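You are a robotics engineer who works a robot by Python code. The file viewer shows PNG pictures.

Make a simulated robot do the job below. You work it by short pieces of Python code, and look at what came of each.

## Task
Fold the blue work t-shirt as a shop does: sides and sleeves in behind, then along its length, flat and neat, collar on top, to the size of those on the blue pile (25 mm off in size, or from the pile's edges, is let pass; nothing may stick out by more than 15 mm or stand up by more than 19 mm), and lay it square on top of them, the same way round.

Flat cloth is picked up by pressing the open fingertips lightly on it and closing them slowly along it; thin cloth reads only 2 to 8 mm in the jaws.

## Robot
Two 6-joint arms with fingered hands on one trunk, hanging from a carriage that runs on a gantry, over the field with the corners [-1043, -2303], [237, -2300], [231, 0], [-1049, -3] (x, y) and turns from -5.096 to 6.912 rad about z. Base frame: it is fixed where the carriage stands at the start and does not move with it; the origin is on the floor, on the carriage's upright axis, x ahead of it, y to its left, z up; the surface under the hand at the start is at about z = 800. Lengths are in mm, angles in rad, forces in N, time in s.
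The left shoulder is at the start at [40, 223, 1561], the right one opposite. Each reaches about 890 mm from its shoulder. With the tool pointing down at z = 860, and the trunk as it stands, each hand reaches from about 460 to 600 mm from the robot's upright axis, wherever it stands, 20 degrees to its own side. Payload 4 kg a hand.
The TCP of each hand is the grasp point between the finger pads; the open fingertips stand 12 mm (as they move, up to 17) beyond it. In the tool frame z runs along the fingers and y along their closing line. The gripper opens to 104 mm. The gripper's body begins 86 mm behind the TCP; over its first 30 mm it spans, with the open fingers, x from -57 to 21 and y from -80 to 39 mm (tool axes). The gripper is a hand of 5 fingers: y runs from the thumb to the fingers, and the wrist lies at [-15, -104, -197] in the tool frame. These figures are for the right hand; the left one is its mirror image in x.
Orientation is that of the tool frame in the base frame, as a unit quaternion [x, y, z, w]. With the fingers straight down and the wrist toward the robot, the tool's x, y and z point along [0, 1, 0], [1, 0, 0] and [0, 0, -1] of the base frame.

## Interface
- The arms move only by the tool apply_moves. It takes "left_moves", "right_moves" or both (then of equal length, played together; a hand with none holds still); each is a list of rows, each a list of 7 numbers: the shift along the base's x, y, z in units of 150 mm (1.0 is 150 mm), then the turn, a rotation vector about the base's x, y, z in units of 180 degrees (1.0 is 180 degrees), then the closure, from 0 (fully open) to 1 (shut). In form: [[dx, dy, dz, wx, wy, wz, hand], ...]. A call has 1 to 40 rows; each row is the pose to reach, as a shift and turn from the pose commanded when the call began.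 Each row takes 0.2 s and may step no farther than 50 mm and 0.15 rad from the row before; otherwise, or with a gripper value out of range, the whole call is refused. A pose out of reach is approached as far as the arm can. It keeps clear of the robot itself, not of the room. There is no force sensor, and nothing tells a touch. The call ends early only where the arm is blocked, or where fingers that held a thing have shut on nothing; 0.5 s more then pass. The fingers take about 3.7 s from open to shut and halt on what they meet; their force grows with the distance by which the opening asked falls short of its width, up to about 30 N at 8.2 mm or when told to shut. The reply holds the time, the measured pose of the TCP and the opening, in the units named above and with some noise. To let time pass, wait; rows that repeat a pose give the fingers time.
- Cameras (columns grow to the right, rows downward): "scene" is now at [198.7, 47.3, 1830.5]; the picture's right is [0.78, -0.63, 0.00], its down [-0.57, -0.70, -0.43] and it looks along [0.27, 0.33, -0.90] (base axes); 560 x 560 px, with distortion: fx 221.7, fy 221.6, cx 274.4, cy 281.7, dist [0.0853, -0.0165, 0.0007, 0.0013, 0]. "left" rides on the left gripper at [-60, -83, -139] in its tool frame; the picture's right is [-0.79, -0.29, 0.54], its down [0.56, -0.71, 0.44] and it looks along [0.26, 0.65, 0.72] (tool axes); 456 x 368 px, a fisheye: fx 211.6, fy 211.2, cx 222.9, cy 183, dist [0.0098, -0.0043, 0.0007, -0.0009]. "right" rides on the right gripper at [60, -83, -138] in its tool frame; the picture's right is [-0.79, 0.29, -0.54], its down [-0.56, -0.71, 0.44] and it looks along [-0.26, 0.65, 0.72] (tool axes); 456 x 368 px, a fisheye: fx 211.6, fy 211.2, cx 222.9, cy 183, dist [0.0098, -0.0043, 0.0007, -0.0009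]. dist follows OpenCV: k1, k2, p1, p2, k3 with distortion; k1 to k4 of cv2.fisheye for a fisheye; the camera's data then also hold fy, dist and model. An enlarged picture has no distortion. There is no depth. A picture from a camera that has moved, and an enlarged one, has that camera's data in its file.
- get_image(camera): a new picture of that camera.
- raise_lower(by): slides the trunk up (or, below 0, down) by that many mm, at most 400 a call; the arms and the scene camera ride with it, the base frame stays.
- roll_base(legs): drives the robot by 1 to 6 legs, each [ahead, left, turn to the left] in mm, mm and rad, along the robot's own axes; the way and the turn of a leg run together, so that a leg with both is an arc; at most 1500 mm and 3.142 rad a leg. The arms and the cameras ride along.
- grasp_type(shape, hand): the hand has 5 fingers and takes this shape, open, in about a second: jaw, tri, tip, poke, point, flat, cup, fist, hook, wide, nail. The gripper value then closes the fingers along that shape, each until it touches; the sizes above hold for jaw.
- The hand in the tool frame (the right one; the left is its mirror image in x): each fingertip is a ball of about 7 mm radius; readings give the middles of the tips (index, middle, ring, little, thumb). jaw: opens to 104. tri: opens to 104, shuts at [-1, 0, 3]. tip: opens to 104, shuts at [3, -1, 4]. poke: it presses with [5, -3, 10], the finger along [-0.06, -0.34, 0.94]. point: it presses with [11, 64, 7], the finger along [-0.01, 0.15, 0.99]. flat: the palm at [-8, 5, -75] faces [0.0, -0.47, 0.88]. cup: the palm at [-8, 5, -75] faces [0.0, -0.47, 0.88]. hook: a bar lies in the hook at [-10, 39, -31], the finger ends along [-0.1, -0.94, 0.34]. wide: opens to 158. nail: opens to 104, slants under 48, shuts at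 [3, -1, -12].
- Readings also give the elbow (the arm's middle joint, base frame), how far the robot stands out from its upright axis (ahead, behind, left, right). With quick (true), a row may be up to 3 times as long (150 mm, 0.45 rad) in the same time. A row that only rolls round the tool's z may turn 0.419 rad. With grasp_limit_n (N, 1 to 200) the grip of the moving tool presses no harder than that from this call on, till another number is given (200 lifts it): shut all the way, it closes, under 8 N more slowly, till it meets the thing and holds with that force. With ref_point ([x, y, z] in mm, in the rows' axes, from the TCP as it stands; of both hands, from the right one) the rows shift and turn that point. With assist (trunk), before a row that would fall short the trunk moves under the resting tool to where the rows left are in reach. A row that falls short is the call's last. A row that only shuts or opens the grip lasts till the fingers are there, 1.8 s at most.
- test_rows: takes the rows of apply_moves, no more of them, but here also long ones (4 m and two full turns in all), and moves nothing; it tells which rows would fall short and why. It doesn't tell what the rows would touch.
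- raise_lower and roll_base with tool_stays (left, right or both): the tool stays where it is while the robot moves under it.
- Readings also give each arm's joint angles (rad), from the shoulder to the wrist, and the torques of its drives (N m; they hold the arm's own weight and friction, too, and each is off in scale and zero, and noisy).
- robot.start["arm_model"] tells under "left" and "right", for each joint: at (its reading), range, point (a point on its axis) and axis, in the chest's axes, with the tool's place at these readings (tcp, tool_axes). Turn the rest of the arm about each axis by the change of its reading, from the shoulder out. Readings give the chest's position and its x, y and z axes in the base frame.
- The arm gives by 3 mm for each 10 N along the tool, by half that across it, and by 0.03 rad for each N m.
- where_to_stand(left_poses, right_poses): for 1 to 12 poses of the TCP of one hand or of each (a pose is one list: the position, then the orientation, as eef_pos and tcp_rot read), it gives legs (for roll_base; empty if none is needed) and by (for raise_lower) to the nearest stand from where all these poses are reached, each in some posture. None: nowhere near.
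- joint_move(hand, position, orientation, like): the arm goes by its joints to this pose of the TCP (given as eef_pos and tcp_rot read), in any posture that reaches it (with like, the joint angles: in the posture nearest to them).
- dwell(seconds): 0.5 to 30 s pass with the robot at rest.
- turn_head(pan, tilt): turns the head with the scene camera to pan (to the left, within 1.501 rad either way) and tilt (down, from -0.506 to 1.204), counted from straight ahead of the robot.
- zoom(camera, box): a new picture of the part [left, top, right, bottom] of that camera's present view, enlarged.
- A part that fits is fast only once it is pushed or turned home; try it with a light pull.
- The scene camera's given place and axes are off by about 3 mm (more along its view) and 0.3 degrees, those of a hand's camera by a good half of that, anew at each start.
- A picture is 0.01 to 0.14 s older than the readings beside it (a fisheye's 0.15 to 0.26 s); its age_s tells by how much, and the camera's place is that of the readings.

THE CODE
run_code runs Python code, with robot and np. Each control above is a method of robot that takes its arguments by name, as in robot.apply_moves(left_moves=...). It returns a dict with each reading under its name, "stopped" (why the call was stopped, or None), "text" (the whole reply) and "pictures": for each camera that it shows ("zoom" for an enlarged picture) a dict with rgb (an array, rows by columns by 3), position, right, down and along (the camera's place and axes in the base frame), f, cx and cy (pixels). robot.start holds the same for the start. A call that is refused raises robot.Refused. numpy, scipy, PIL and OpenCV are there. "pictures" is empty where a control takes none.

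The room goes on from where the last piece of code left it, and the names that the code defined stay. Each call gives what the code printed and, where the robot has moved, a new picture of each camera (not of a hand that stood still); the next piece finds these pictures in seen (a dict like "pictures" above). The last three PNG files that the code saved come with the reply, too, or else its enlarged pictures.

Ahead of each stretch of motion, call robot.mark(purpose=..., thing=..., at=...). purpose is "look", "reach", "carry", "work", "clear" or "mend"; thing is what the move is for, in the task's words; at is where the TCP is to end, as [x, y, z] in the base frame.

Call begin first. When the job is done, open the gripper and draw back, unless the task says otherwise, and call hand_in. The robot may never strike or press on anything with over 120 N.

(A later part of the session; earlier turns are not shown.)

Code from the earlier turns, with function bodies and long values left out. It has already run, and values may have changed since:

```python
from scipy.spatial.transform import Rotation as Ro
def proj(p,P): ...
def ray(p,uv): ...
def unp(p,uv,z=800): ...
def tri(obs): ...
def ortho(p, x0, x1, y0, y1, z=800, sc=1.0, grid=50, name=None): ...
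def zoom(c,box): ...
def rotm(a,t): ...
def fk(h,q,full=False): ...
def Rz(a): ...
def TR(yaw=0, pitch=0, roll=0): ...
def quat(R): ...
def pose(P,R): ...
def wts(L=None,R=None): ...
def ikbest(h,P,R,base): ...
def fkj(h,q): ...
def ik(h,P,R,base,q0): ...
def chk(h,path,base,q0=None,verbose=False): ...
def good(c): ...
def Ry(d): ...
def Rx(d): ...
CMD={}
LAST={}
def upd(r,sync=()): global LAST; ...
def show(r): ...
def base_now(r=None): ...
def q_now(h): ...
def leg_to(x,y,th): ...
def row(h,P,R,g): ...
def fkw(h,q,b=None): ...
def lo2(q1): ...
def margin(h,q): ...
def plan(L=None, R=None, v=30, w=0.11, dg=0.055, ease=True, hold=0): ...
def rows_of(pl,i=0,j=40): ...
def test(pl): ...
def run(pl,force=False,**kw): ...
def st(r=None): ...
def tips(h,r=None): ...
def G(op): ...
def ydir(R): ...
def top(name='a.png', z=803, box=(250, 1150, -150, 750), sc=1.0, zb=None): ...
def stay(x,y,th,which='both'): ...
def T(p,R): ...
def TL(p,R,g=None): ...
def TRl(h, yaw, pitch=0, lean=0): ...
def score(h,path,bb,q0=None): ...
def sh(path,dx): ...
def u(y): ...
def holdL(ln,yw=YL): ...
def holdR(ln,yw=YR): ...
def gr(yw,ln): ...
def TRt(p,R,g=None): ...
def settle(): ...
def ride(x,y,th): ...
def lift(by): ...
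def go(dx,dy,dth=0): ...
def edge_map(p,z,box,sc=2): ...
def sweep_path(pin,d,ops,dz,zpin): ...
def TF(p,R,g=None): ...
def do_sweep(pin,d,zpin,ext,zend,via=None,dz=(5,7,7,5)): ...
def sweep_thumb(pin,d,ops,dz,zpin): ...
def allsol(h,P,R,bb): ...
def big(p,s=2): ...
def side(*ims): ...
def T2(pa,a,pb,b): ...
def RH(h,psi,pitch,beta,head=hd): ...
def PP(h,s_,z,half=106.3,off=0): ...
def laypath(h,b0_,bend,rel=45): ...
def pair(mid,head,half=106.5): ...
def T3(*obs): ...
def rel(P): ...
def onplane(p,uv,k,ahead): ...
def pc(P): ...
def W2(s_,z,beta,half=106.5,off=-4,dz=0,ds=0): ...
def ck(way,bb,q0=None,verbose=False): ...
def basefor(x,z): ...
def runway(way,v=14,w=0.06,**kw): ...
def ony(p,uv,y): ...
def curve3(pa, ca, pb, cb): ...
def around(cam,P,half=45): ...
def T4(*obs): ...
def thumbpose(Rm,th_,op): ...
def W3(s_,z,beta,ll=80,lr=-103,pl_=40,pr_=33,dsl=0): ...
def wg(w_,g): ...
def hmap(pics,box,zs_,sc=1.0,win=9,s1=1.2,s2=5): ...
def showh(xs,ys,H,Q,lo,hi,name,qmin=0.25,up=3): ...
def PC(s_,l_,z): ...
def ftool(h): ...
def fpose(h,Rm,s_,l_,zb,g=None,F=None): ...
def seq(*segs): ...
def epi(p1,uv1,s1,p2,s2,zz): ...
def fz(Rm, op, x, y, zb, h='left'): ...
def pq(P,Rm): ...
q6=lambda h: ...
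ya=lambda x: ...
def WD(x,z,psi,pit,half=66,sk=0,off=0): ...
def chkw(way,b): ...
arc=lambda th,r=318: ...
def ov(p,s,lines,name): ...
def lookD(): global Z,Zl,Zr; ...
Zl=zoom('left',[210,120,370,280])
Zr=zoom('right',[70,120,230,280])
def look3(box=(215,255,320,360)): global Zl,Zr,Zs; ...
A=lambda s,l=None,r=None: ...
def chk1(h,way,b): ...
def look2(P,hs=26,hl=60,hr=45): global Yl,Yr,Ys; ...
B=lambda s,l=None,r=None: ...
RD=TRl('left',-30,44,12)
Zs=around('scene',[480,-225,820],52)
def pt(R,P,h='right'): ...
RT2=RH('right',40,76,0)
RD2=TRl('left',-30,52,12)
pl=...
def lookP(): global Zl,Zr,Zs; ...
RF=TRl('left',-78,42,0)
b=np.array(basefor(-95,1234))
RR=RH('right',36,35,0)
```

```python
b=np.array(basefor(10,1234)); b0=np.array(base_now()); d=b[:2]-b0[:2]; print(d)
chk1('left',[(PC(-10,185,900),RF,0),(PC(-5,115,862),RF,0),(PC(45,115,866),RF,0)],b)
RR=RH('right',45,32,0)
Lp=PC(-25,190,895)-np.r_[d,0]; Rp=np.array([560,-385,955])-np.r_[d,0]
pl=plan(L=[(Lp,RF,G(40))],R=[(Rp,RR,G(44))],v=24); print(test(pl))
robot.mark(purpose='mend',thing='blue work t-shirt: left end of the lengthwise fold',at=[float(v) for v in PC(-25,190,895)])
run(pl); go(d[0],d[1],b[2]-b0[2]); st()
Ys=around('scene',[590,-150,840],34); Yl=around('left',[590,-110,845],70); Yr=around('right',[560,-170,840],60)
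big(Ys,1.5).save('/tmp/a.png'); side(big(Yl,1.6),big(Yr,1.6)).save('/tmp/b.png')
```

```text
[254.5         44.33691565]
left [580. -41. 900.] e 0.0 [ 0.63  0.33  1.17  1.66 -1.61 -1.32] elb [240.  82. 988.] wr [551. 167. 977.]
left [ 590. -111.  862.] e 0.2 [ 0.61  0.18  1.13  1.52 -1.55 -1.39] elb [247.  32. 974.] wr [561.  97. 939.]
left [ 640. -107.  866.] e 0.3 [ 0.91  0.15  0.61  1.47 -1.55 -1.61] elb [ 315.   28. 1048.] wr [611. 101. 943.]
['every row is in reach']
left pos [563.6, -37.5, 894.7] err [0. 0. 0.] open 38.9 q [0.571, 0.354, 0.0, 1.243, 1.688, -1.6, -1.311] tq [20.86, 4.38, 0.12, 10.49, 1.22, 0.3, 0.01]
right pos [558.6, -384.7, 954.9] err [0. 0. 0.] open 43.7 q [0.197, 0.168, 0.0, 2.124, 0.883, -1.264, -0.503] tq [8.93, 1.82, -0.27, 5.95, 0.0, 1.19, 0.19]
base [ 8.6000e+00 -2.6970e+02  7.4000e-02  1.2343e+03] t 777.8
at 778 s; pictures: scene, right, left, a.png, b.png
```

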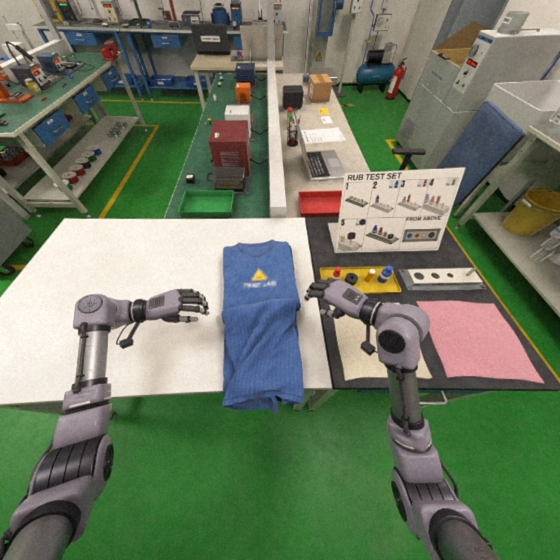

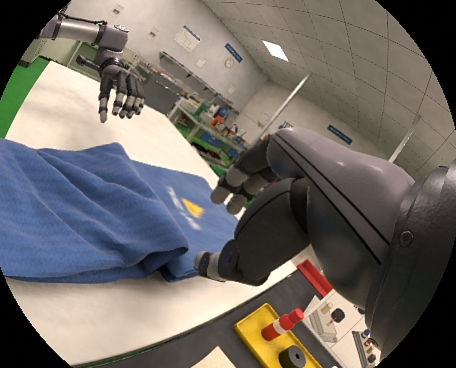

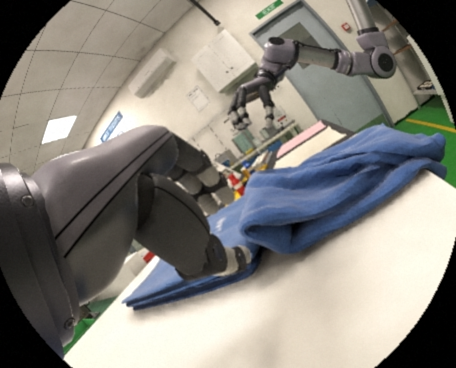

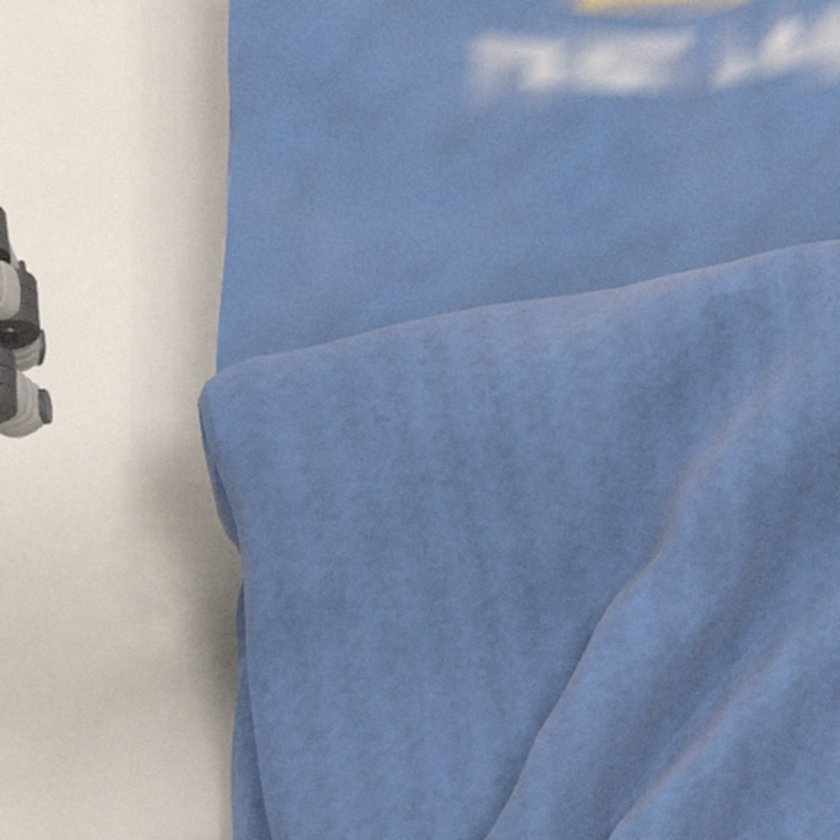

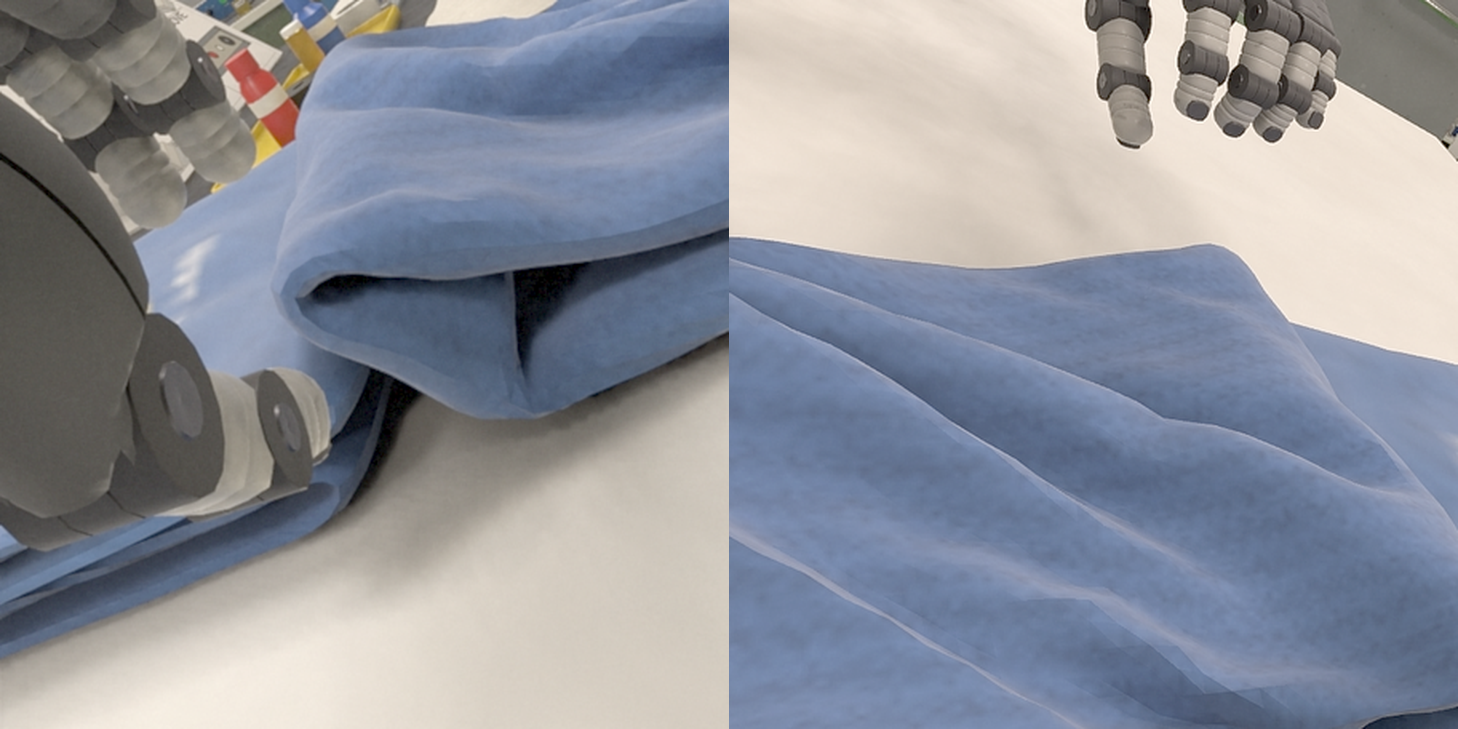

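```python
Zs2=around('scene',[480,-225,820],66); big(Zs2,1.8).save('/tmp/a.png')
xs,ys,H,Q=hmap([Zs,Zs2],(320,680,-380,-70),np.arange(780,890,1.5),win=7)
showh(xs,ys,H,Q,800,880,'/tmp/b.png',up=3)
print('nose',B((203,395),(275,295),(1215,245)))
for uv in [(240,545),(220,470),(250,700)]:
    print(uv); epi(Ys,uv,1.5,Yl,1.6,[830,840,850,860,870])
```

```text
nose (array([586.5, -93. , 864.1]), np.float64(7.5))
(240, 545)
830 [ 561. -101.  830.] [453. 339.]
840 [ 556. -104.  840.] [447. 297.]
850 [ 551. -106.  850.] [441. 254.]
860 [ 547. -108.  860.] [436. 210.]
870 [ 542. -111.  870.] [430. 166.]
(220, 470)
830 [583. -94. 830.] [376. 390.]
840 [578. -96. 840.] [371. 347.]
850 [573. -98. 850.] [366. 304.]
860 [ 568. -101.  860.] [361. 260.]
870 [ 563. -103.  870.] [355. 216.]
(250, 700)
830 [ 517. -109.  830.] [614. 254.]
840 [ 513. -111.  840.] [606. 209.]
850 [ 509. -113.  850.] [598. 164.]
860 [ 505. -115.  860.] [590. 119.]
870 [ 501. -117.  870.] [582.  74.]
at 778 s; pictures: a.png, b.png
```

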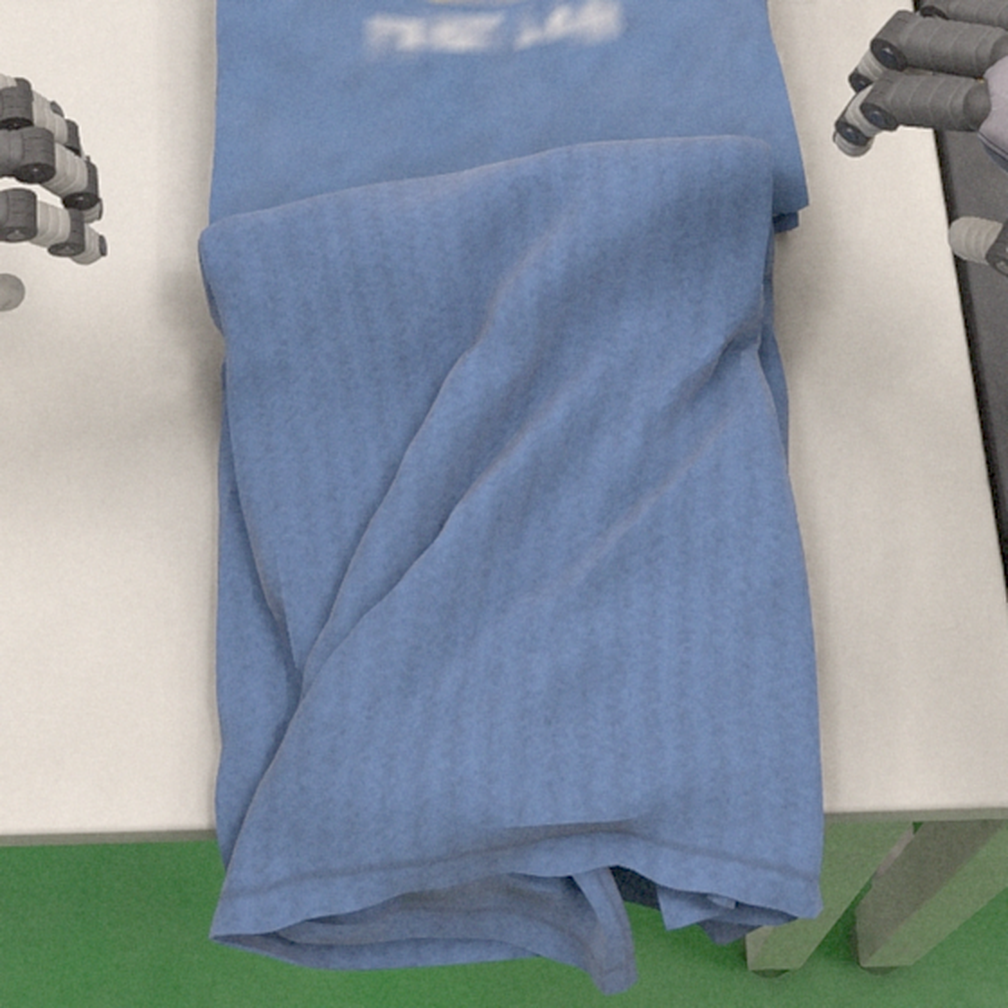

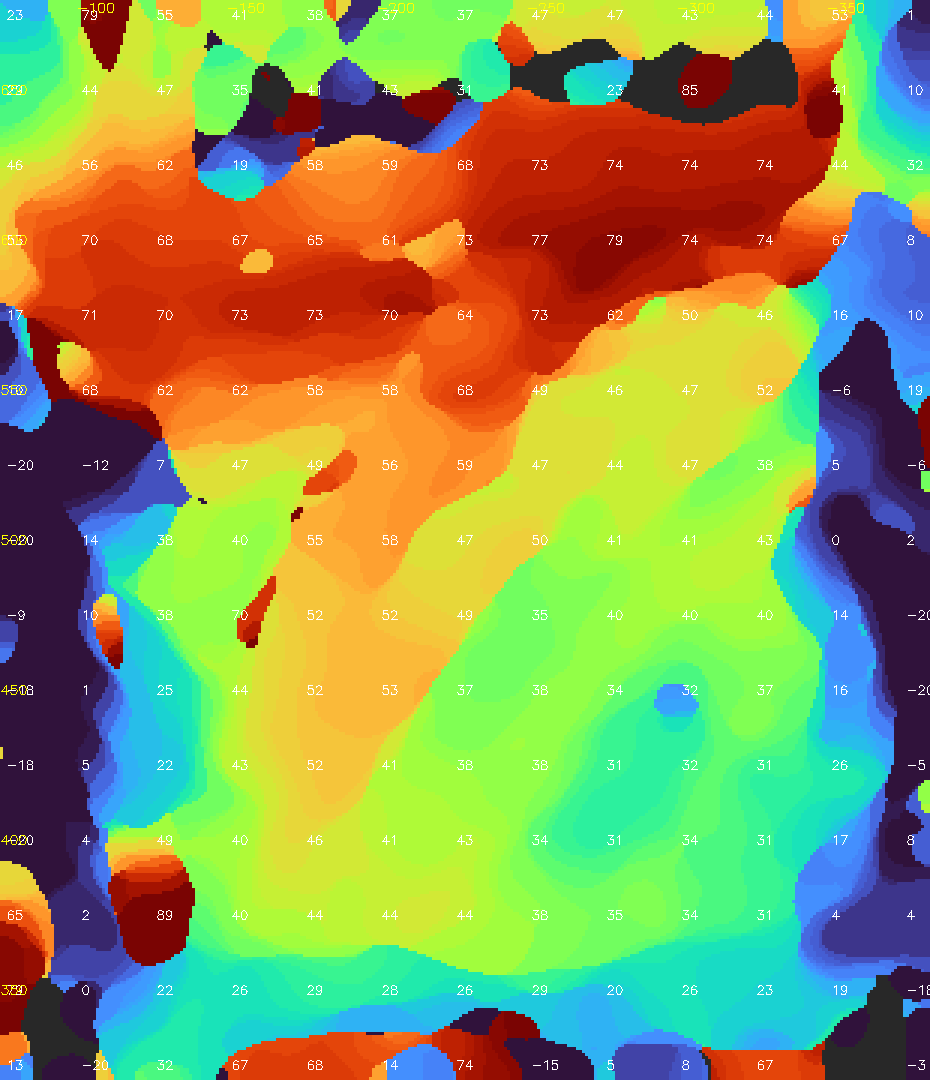

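```python
RF=TRl('left',-82,50,-12)
f1=thumbpose(RF,(546,-70,845),44); f2=thumbpose(RF,(546,-98,832),44); f3=thumbpose(RF,(546,-130,831),44)
chk1('left',[f3,(PC(30,100,872),RF,1)],base_now())
pl=plan(L=[f1,f2,f3],v=12,w=0.08); print(test(pl)); run(pl); print(np.round(tips('left')))
look2([560,-125,845],30,60,50)
```

```text
left [ 548. -147.  856.] e 0.0 [ 0.35  0.17  1.43  1.64 -1.38 -1.48] elb [172.  23. 926.] wr [491.  65. 902.]
left [ 626. -123.  872.] e 0.0 [ 0.66  0.16  0.98  1.65 -1.43 -1.62] elb [260.  29. 986.] wr [570.  89. 918.]
['every row is in reach']
[[ 545. -170.  875.]
 [ 561. -165.  877.]
 [ 578. -156.  882.]
 [ 594. -142.  893.]
 [ 546. -129.  831.]]
at 781 s; pictures: scene, left, a.png, b.png
```

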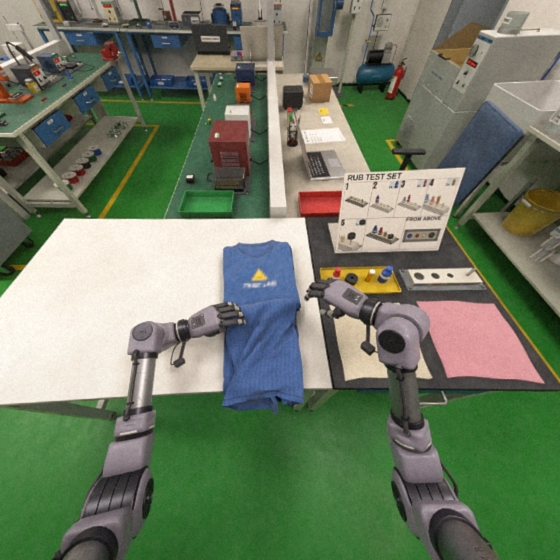

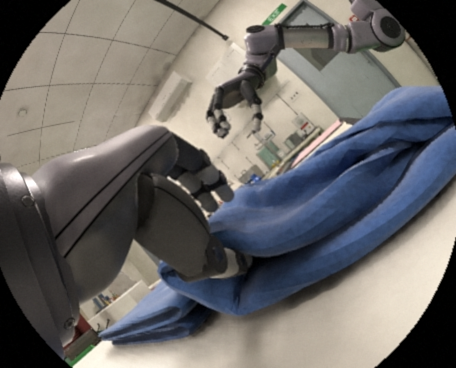

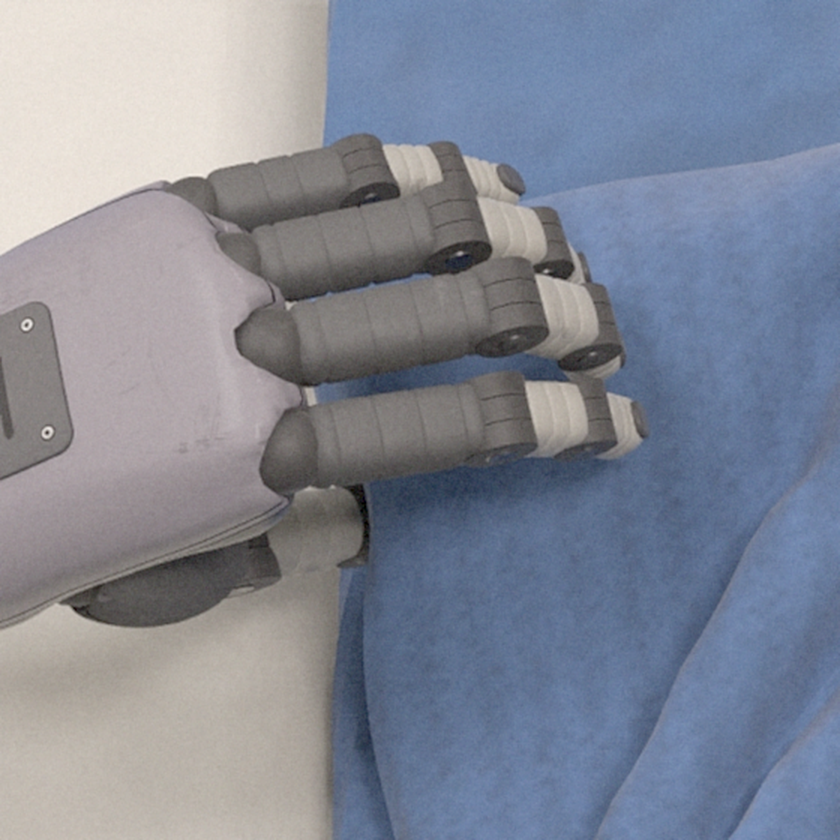

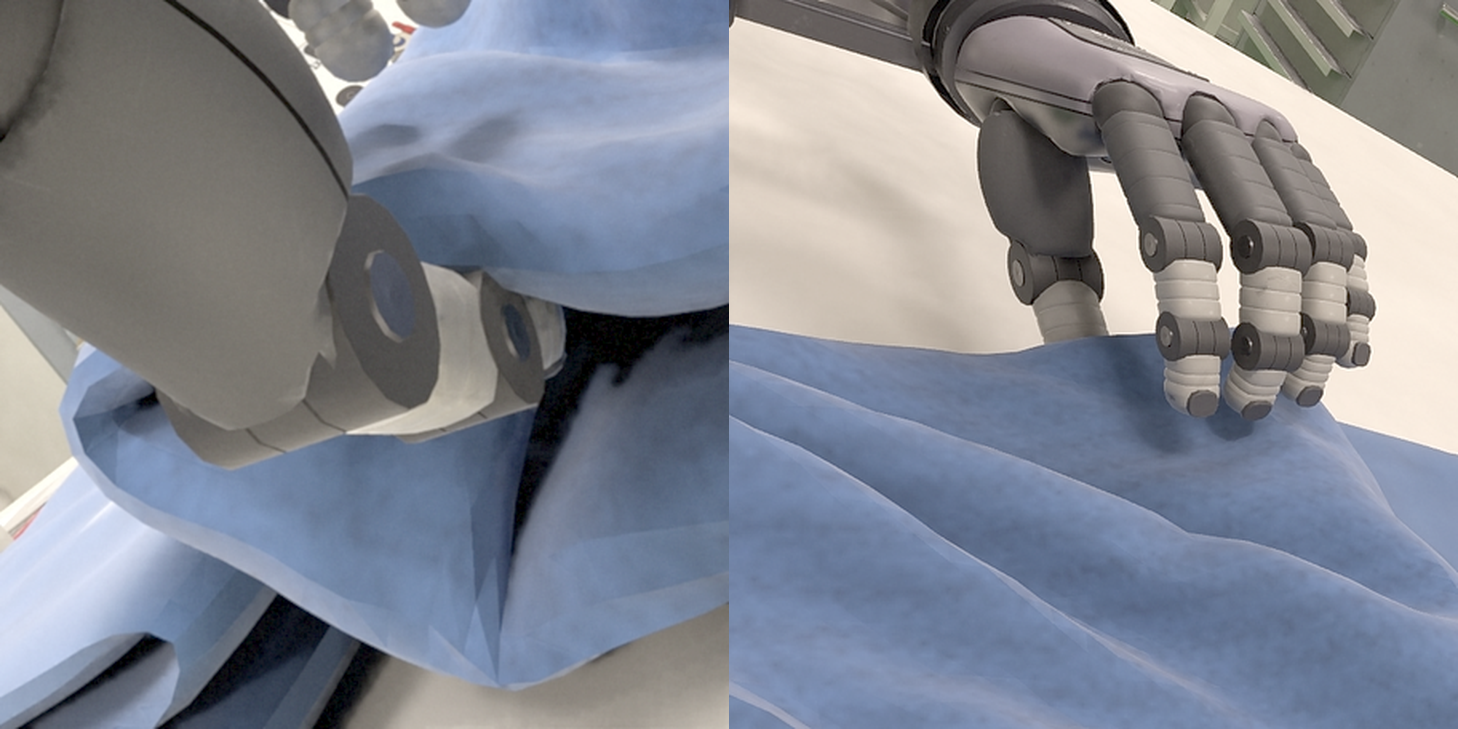

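```python
g1=thumbpose(RF,(547,-132,842),34); g2=((548,-137,856),RF,1.0)
run(plan(L=[g1,g2],v=6,dg=0.055,ease=False,hold=2)); print(LAST['left_opening'],np.round(pc(g2[0])))
run(plan(L=[(PC(-25,94,868),RF,1),(PC(2,96,876),RF,1)],v=8)); st()
Zs2=around('scene',[480,-225,820],66); big(Zs2,1.8).save('/tmp/a.png')
Yl=around('left',[500,-130,835],110); Yr=around('right',[520,-200,840],100); side(big(Yl,1.6),big(Yr,1.6)).save('/tmp/b.png')
```

```text
0.0 [-49.  92. 856.]
left pos [599.1, -129.0, 876.0] err [0.3 0.1 0. ] open 0.0 q [0.539, 0.175, 0.0, 1.203, 1.653, -1.414, -1.518] tq [21.46, 2.32, 0.24, 11.29, 1.34, 0.31, -0.02]
right pos [559.0, -384.5, 955.0] err [0.4 0.2 0.1] open 43.7 q [0.197, 0.168, 0.0, 2.124, 0.883, -1.264, -0.503] tq [9.2, 3.17, 0.44, 5.77, 0.01, 1.05, 0.19]
base [ 8.9000e+00 -2.6970e+02  7.4000e-02  1.2343e+03] t 785.3
at 786 s; pictures: scene, left, a.png, b.png
```

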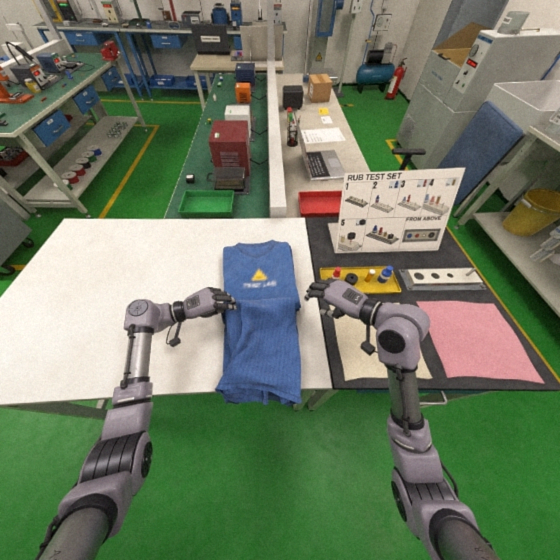

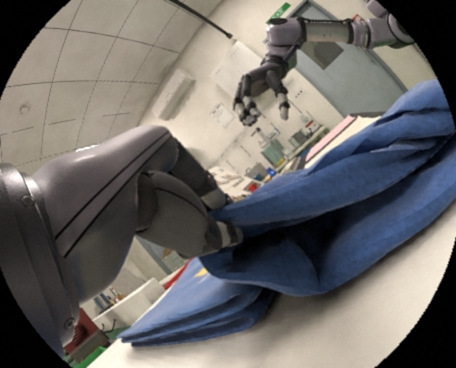

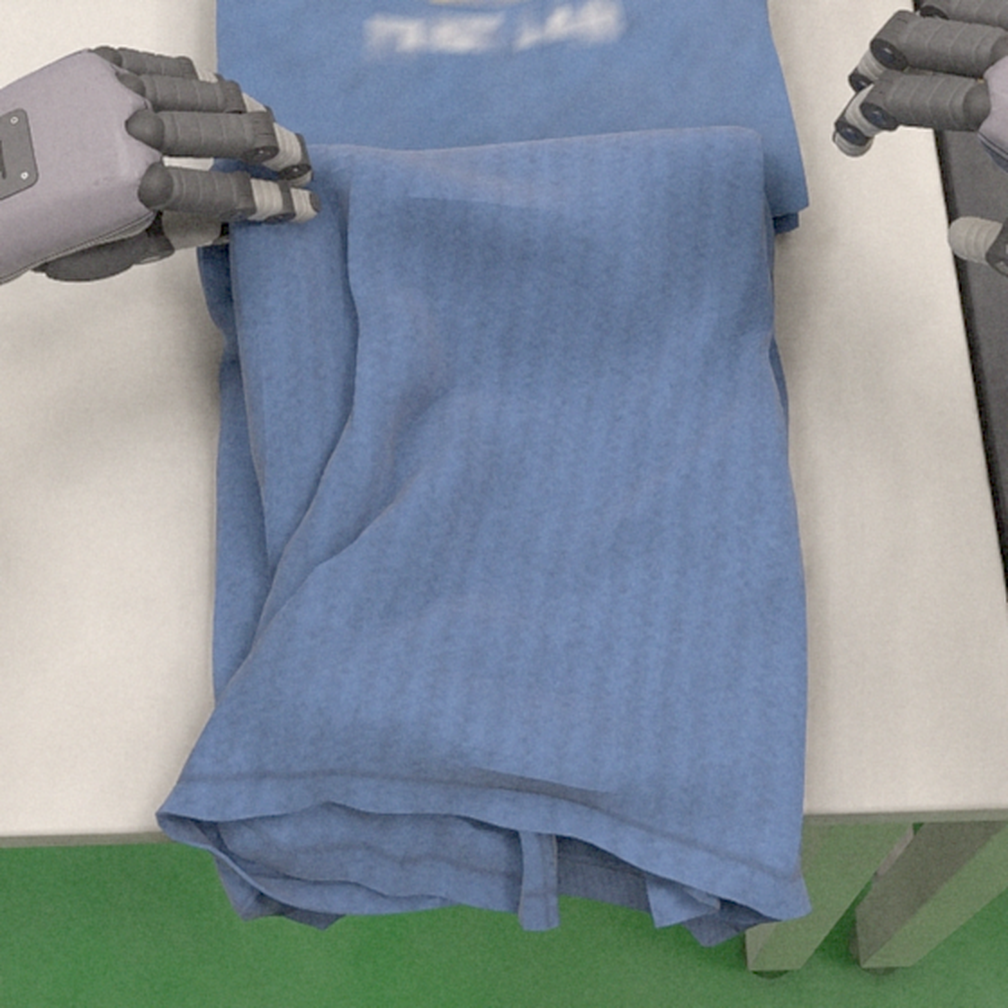

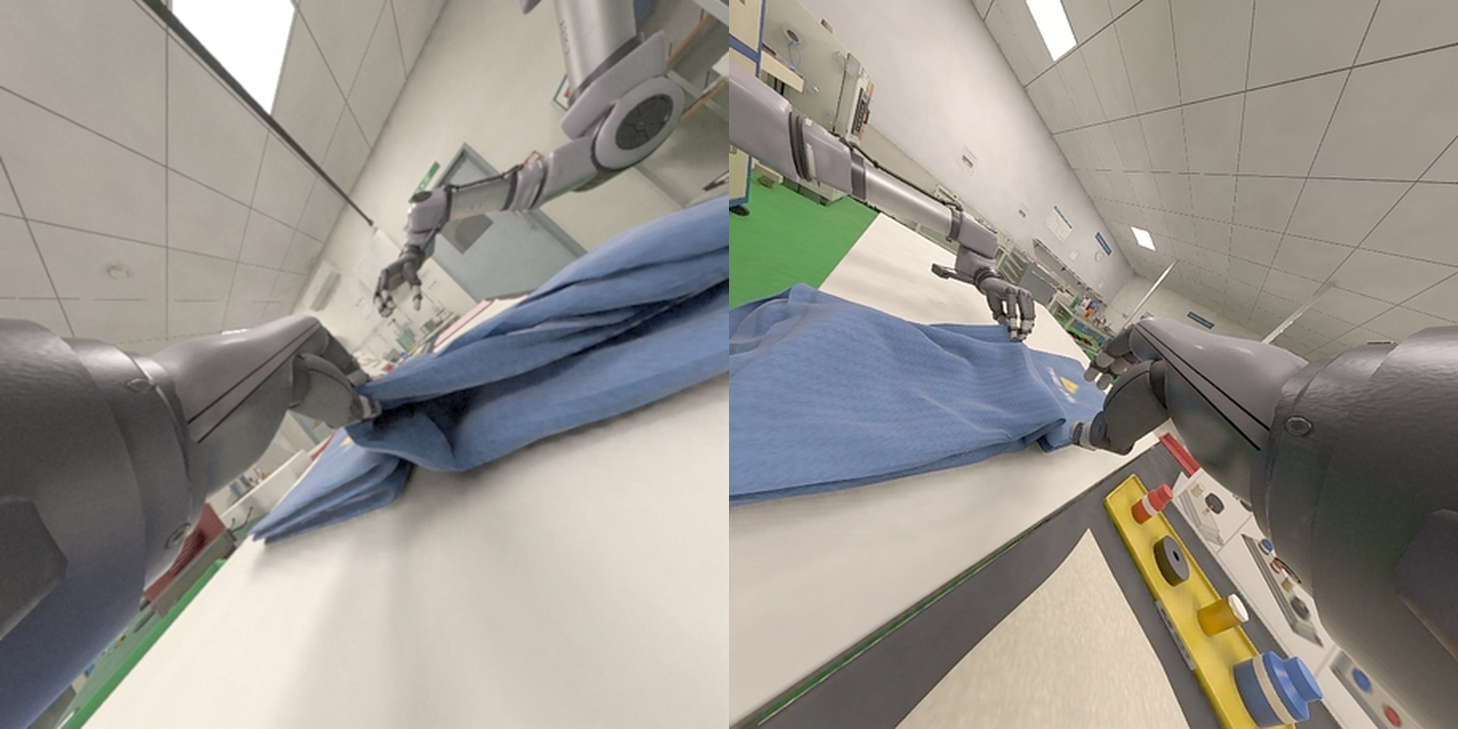

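```python
Yl=zoom('left',[300,60,456,216]); big(Yl,2.2).save('/tmp/b.png')
Ys=around('scene',[430,-140,830],32); big(Ys,1.8).save('/tmp/a.png')
Yr=around('right',[440,-170,835],45); big(Yr,2).save('/tmp/c.png')
print(Yl['position'])
```

```text
[491.    5.4 891.1]
at 792 s; pictures: b.png, a.png, c.png
```

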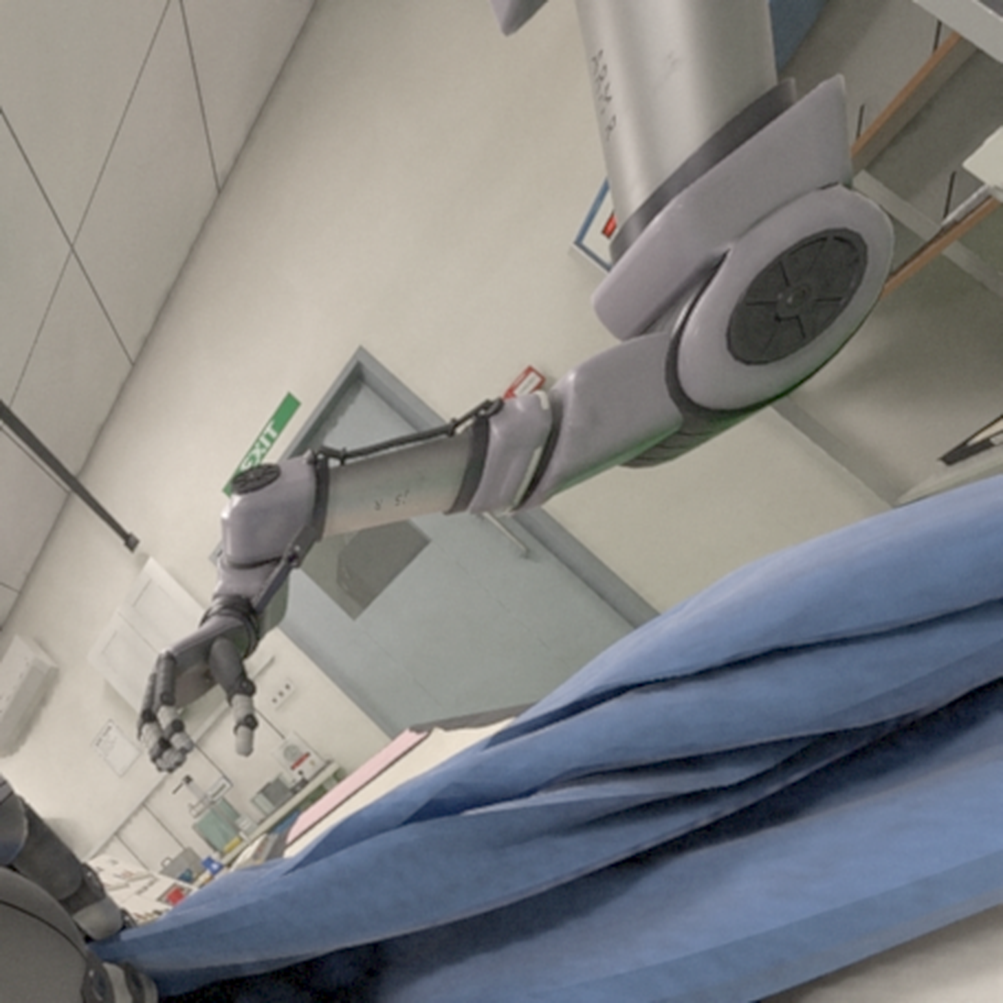

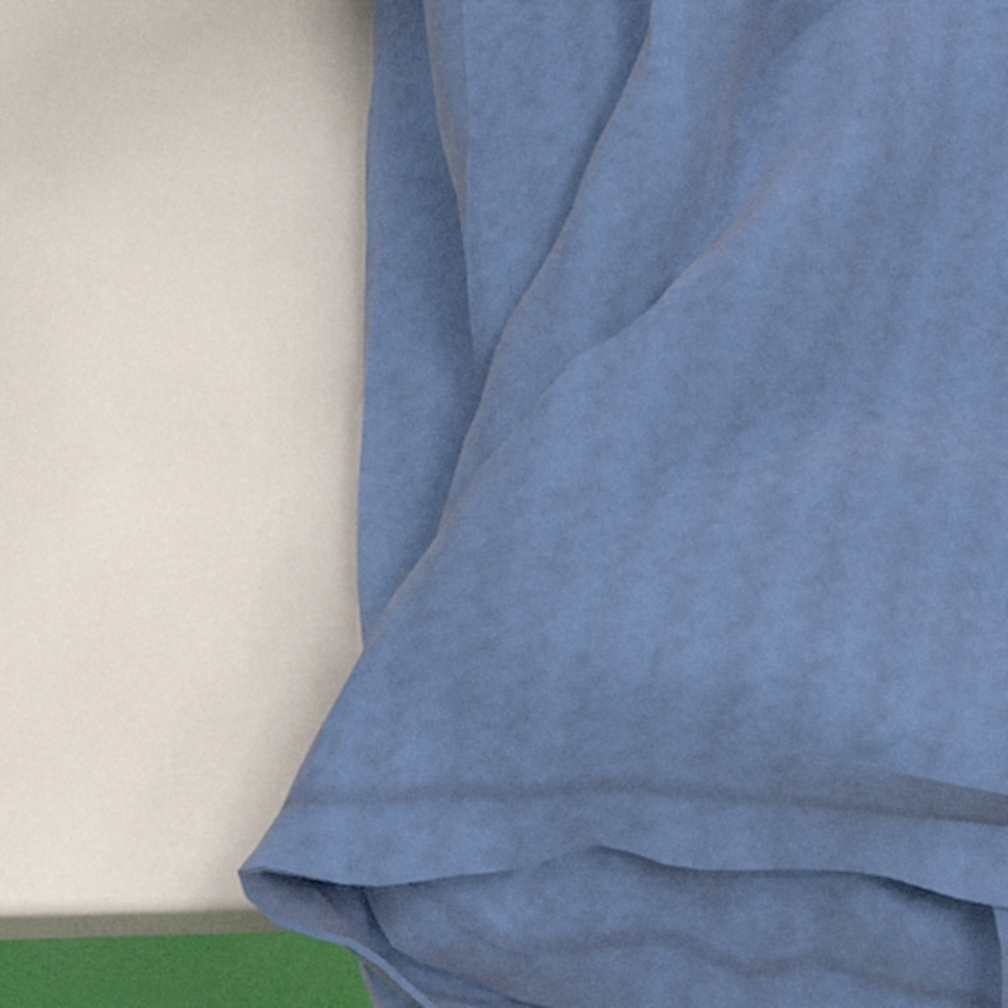

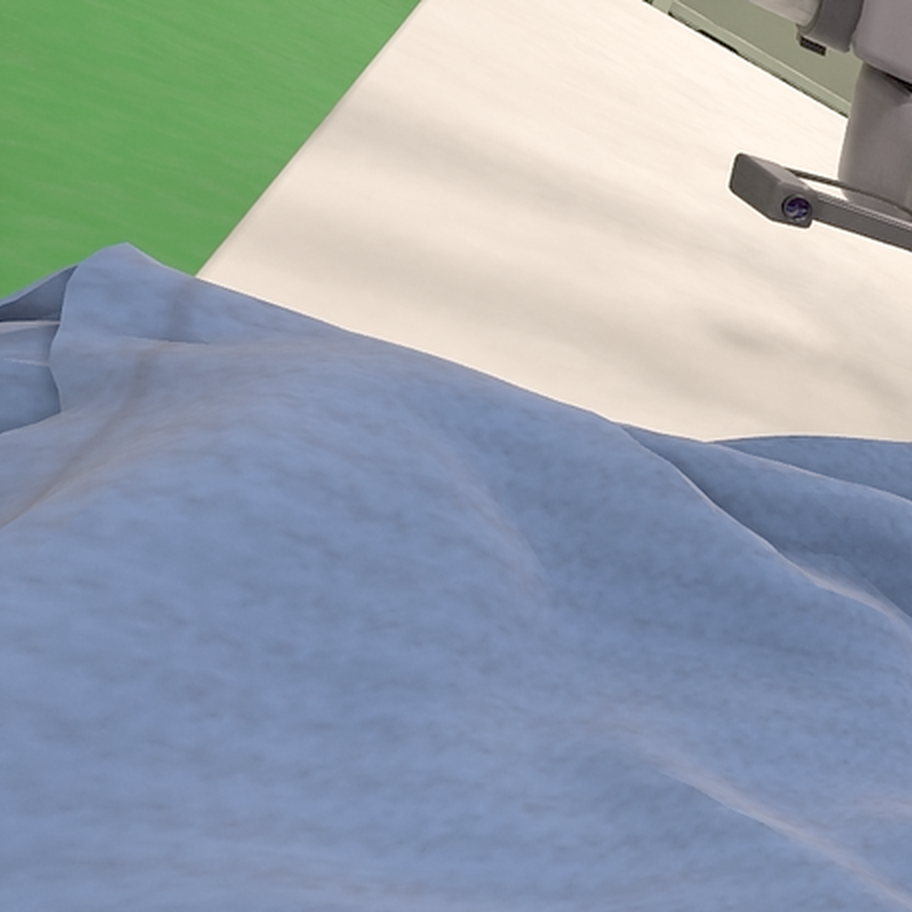

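```python
Zs2=around('scene',[560,-225,820],92)
ortho(Zs2,300,960,-420,-40,z=806,sc=1.6,name='/tmp/a.png')
Zs3=around('scene',[480,-225,820],66)
for uv,z in [((215,740),806),((213,620),806),((218,450),806),((220,370),808),((200,255),835),((790,420),806),((806,600),812),((806,720),815),((801,850),815),((775,250),850),((765,170),865),((806,205),838),((216,130),838),((770,10),838),((217,10),838),((160,820),828),((808,912),818),((240,915),780)]:
    P=unp(Zs3,np.array(uv)/1.8,z); print(uv,np.round(P),np.round(pc(P)))
```

```text
(215, 740) [ 399. -111.  806.] [-196.  129.  806.]
(213, 620) [ 445. -105.  806.] [-149.  131.  806.]
(218, 450) [517. -99. 806.] [-77. 132. 806.]
(220, 370) [553. -97. 808.] [-41. 132. 808.]
(200, 255) [596. -88. 835.] [  2. 137. 835.]
(790, 420) [ 525. -347.  806.] [ -88. -116.  806.]
(806, 600) [ 446. -346.  812.] [-167. -109.  812.]
(806, 720) [ 399. -342.  815.] [-213. -101.  815.]
(801, 850) [ 353. -335.  815.] [-258.  -91.  815.]
(775, 250) [ 584. -342.  850.] [ -28. -115.  850.]
(765, 170) [ 616. -339.  865.] [   3. -114.  865.]
(806, 205) [ 613. -359.  838.] [  -1. -135.  838.]
(216, 130) [659. -89. 838.] [ 65. 131. 838.]
(770, 10) [ 721. -352.  838.] [ 107. -135.  838.]
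(217, 10) [727. -82. 838.] [134. 133. 838.]
(160, 820) [367. -98. 828.] [-227.  144.  828.]
(808, 912) [ 332. -336.  818.] [-279.  -90.  818.]
(240, 915) [ 341. -122.  780.] [-254.  122.  780.]
at 797 s; pictures: a.png
```

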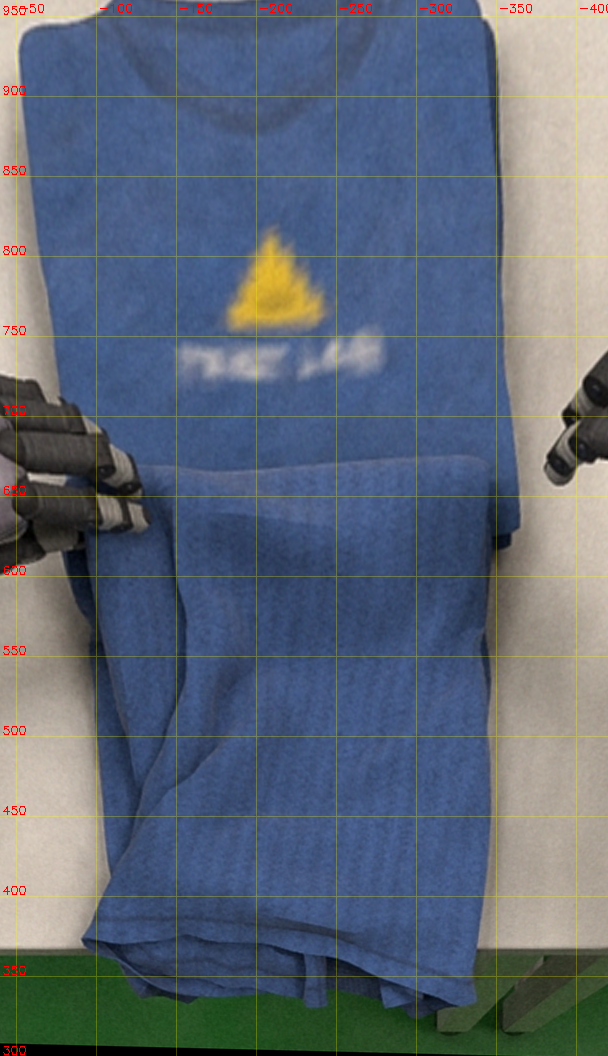

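```python
robot.mark(purpose='mend',thing='blue work t-shirt: draw the pleated left edge out flat',at=[float(v) for v in PC(2,119,872)])
run(plan(L=[(PC(2,119,873),RF,1)],v=7)); st()
Zs3=around('scene',[480,-225,820],66); big(Zs3,1.8).save('/tmp/a.png')
Yl=zoom('left',[230,120,456,346]); big(Yl,2).save('/tmp/b.png')
```

```text
left pos [597.6, -106.6, 872.8] err [ 0.5 -0.4 -0.2] open 0.0 q [0.552, 0.218, 0.0, 1.161, 1.695, -1.435, -1.546] tq [21.96, 2.97, 0.04, 10.58, 1.35, 0.16, -0.05]
right pos [559.1, -384.8, 955.1] err [ 0.5 -0.1  0.2] open 43.7 q [0.197, 0.168, 0.0, 2.124, 0.883, -1.264, -0.503] tq [9.27, 2.17, 0.36, 5.87, 0.07, 1.11, 0.07]
base [ 9.0000e+00 -2.6980e+02  7.4000e-02  1.2343e+03] t 797.9
at 799 s; pictures: scene, left, a.png, b.png
```

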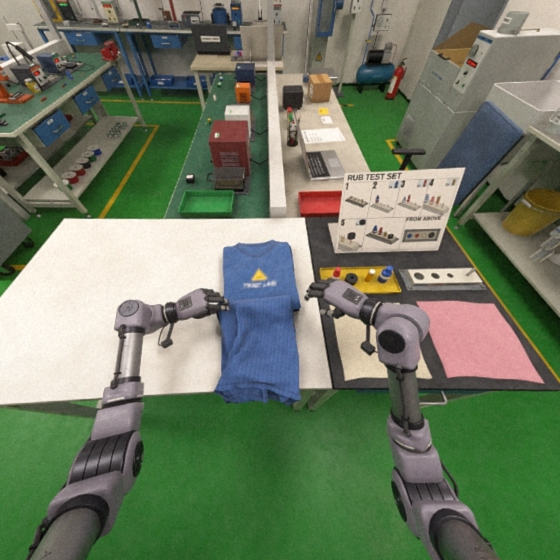

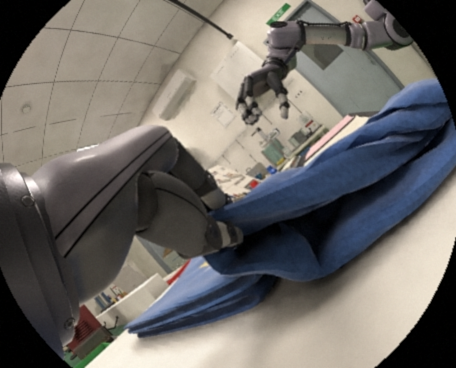

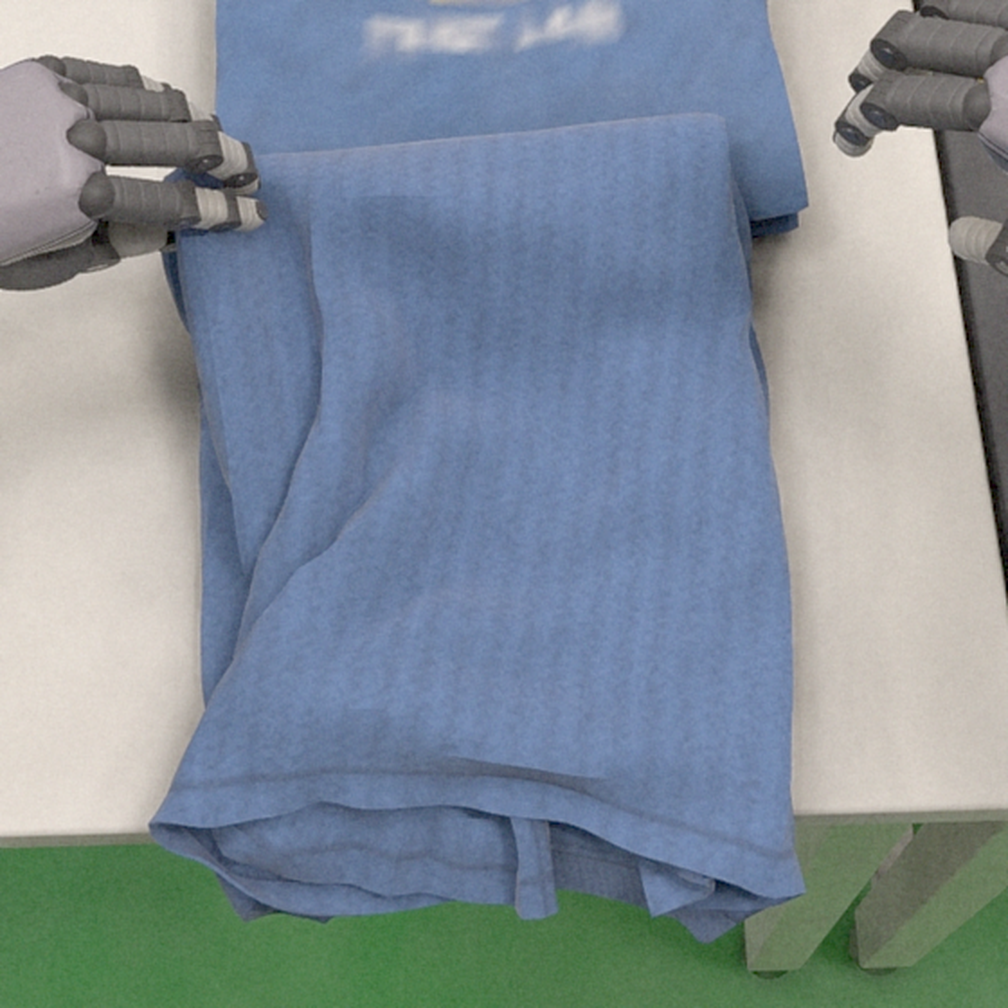

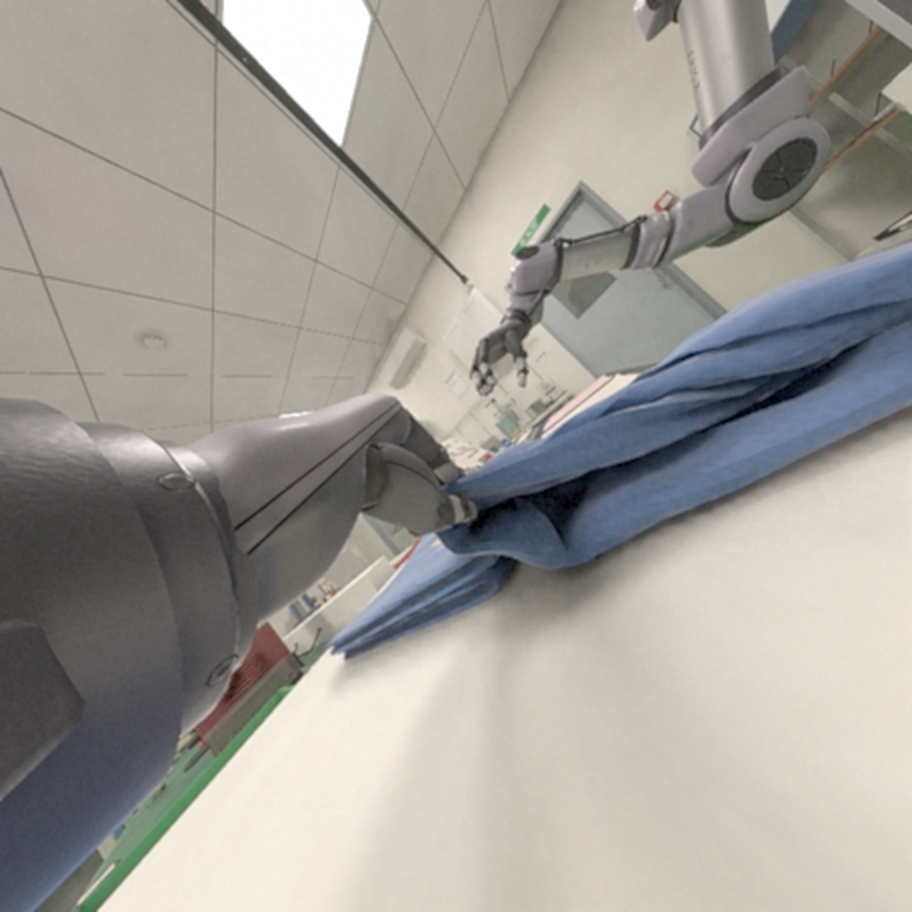

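```python
RG=TRl('left',-82,44,-6); RS=TRl('right',86,8,-6)
def fing(h,R,s,lat,zb,op):
    f=R@np.array([(-1 if h=='right' else 1)*1.5,op/2+8,4.5]); return (PC(s,lat,zb+7)-f,R,G(op))
run(plan(L=[(PC(2,119,870),RF,G(22))],v=6,dg=0.04,ease=False,hold=3)); print(LAST['left_opening'])
tA=thumbpose(RG,PC(-125,150,835),66); tB=thumbpose(RG,PC(-125,118,824),66)
rA=fing('right',RS,-128,-92,880,44); rB=fing('right',RS,-128,-88,836,44)
chk1('left',[tB],base_now()); chk1('right',[rB],base_now())
pl=plan(L=[(PC(0,165,872),RF,G(30)),(PC(-70,170,872),RG,G(56)),tA,tB],R=[((540,-380,940),Ro.from_matrix([CMD['right']['R'],RS]).mean().as_matrix(),None),((500,-365,915),RS,None),rA,rB],v=16,w=0.1); print(test(pl))
```

```text
22.1
left [ 474. -144.  855.] e 0.1 [ 0.18  0.21  1.72  1.58 -1.45 -1.29] elb [118.  33. 909.] wr [439.  66. 924.]
right [ 479. -352.  843.] e 0.0 [ 0.22 -0.08  1.97  0.71 -1.86 -1.12] elb [ 168. -452.  906.] wr [ 464. -483. 1024.]
['every row is in reach']
at 802 s; pictures: scene, left
```

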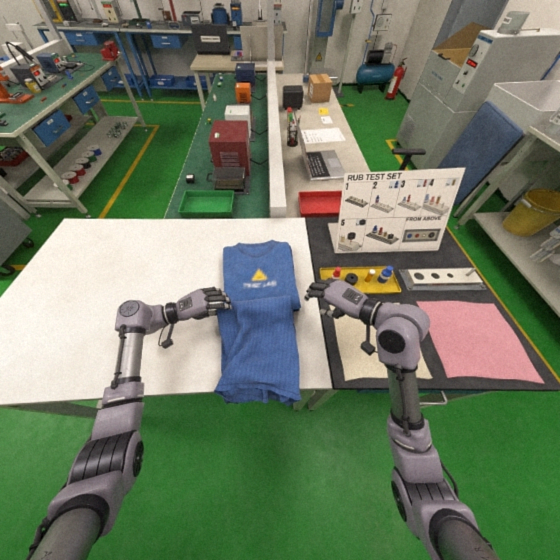

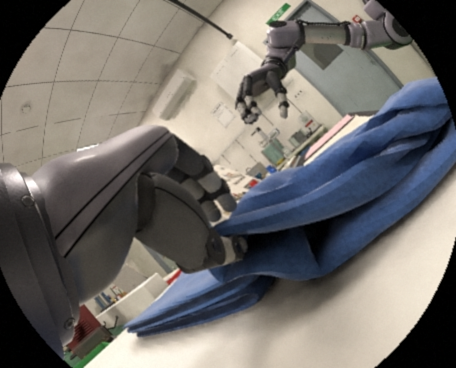

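```python
robot.mark(purpose='mend',thing='blue work t-shirt: widen the packet at its left side',at=[float(v) for v in tB[0]])
run(pl); st(); print(np.round(pc(tips('left')[4])),np.round([pc(p) for p in tips('right')]))
def lookW():
    global Zs3,Yl,Yr
    Zs3=around('scene',[480,-225,820],66); big(Zs3,1.8).save('/tmp/a.png')
    Yl=around('left',tips('left')[4],75); Yr=around('right',tips('right')[0],75); side(big(Yl,1.6),big(Yr,1.6)).save('/tmp/b.png')
lookW()
```

```text
left pos [474.5, -143.7, 854.6] err [ 0.5  0.2 -0. ] open 65.5 q [0.185, 0.208, 0.0, 1.724, 1.578, -1.45, -1.286] tq [15.36, 1.33, 0.17, 10.81, 1.04, 0.37, 0.1]
right pos [479.4, -352.3, 843.2] err [0.5 0.1 0.1] open 43.7 q [0.222, -0.08, 0.0, 1.97, 0.716, -1.852, -1.117] tq [9.09, -1.12, -0.16, 5.98, 0.34, 0.57, 0.15]
base [ 9.1000e+00 -2.6950e+02  7.4000e-02  1.2343e+03] t 805.6
[-124.  118.  824.] [[-137.  -88.  842.]
 [-120.  -91.  844.]
 [-102.  -94.  850.]
 [ -83.  -98.  864.]
 [-137. -147.  836.]]
at 806 s; pictures: scene, right, left, a.png, b.png
```

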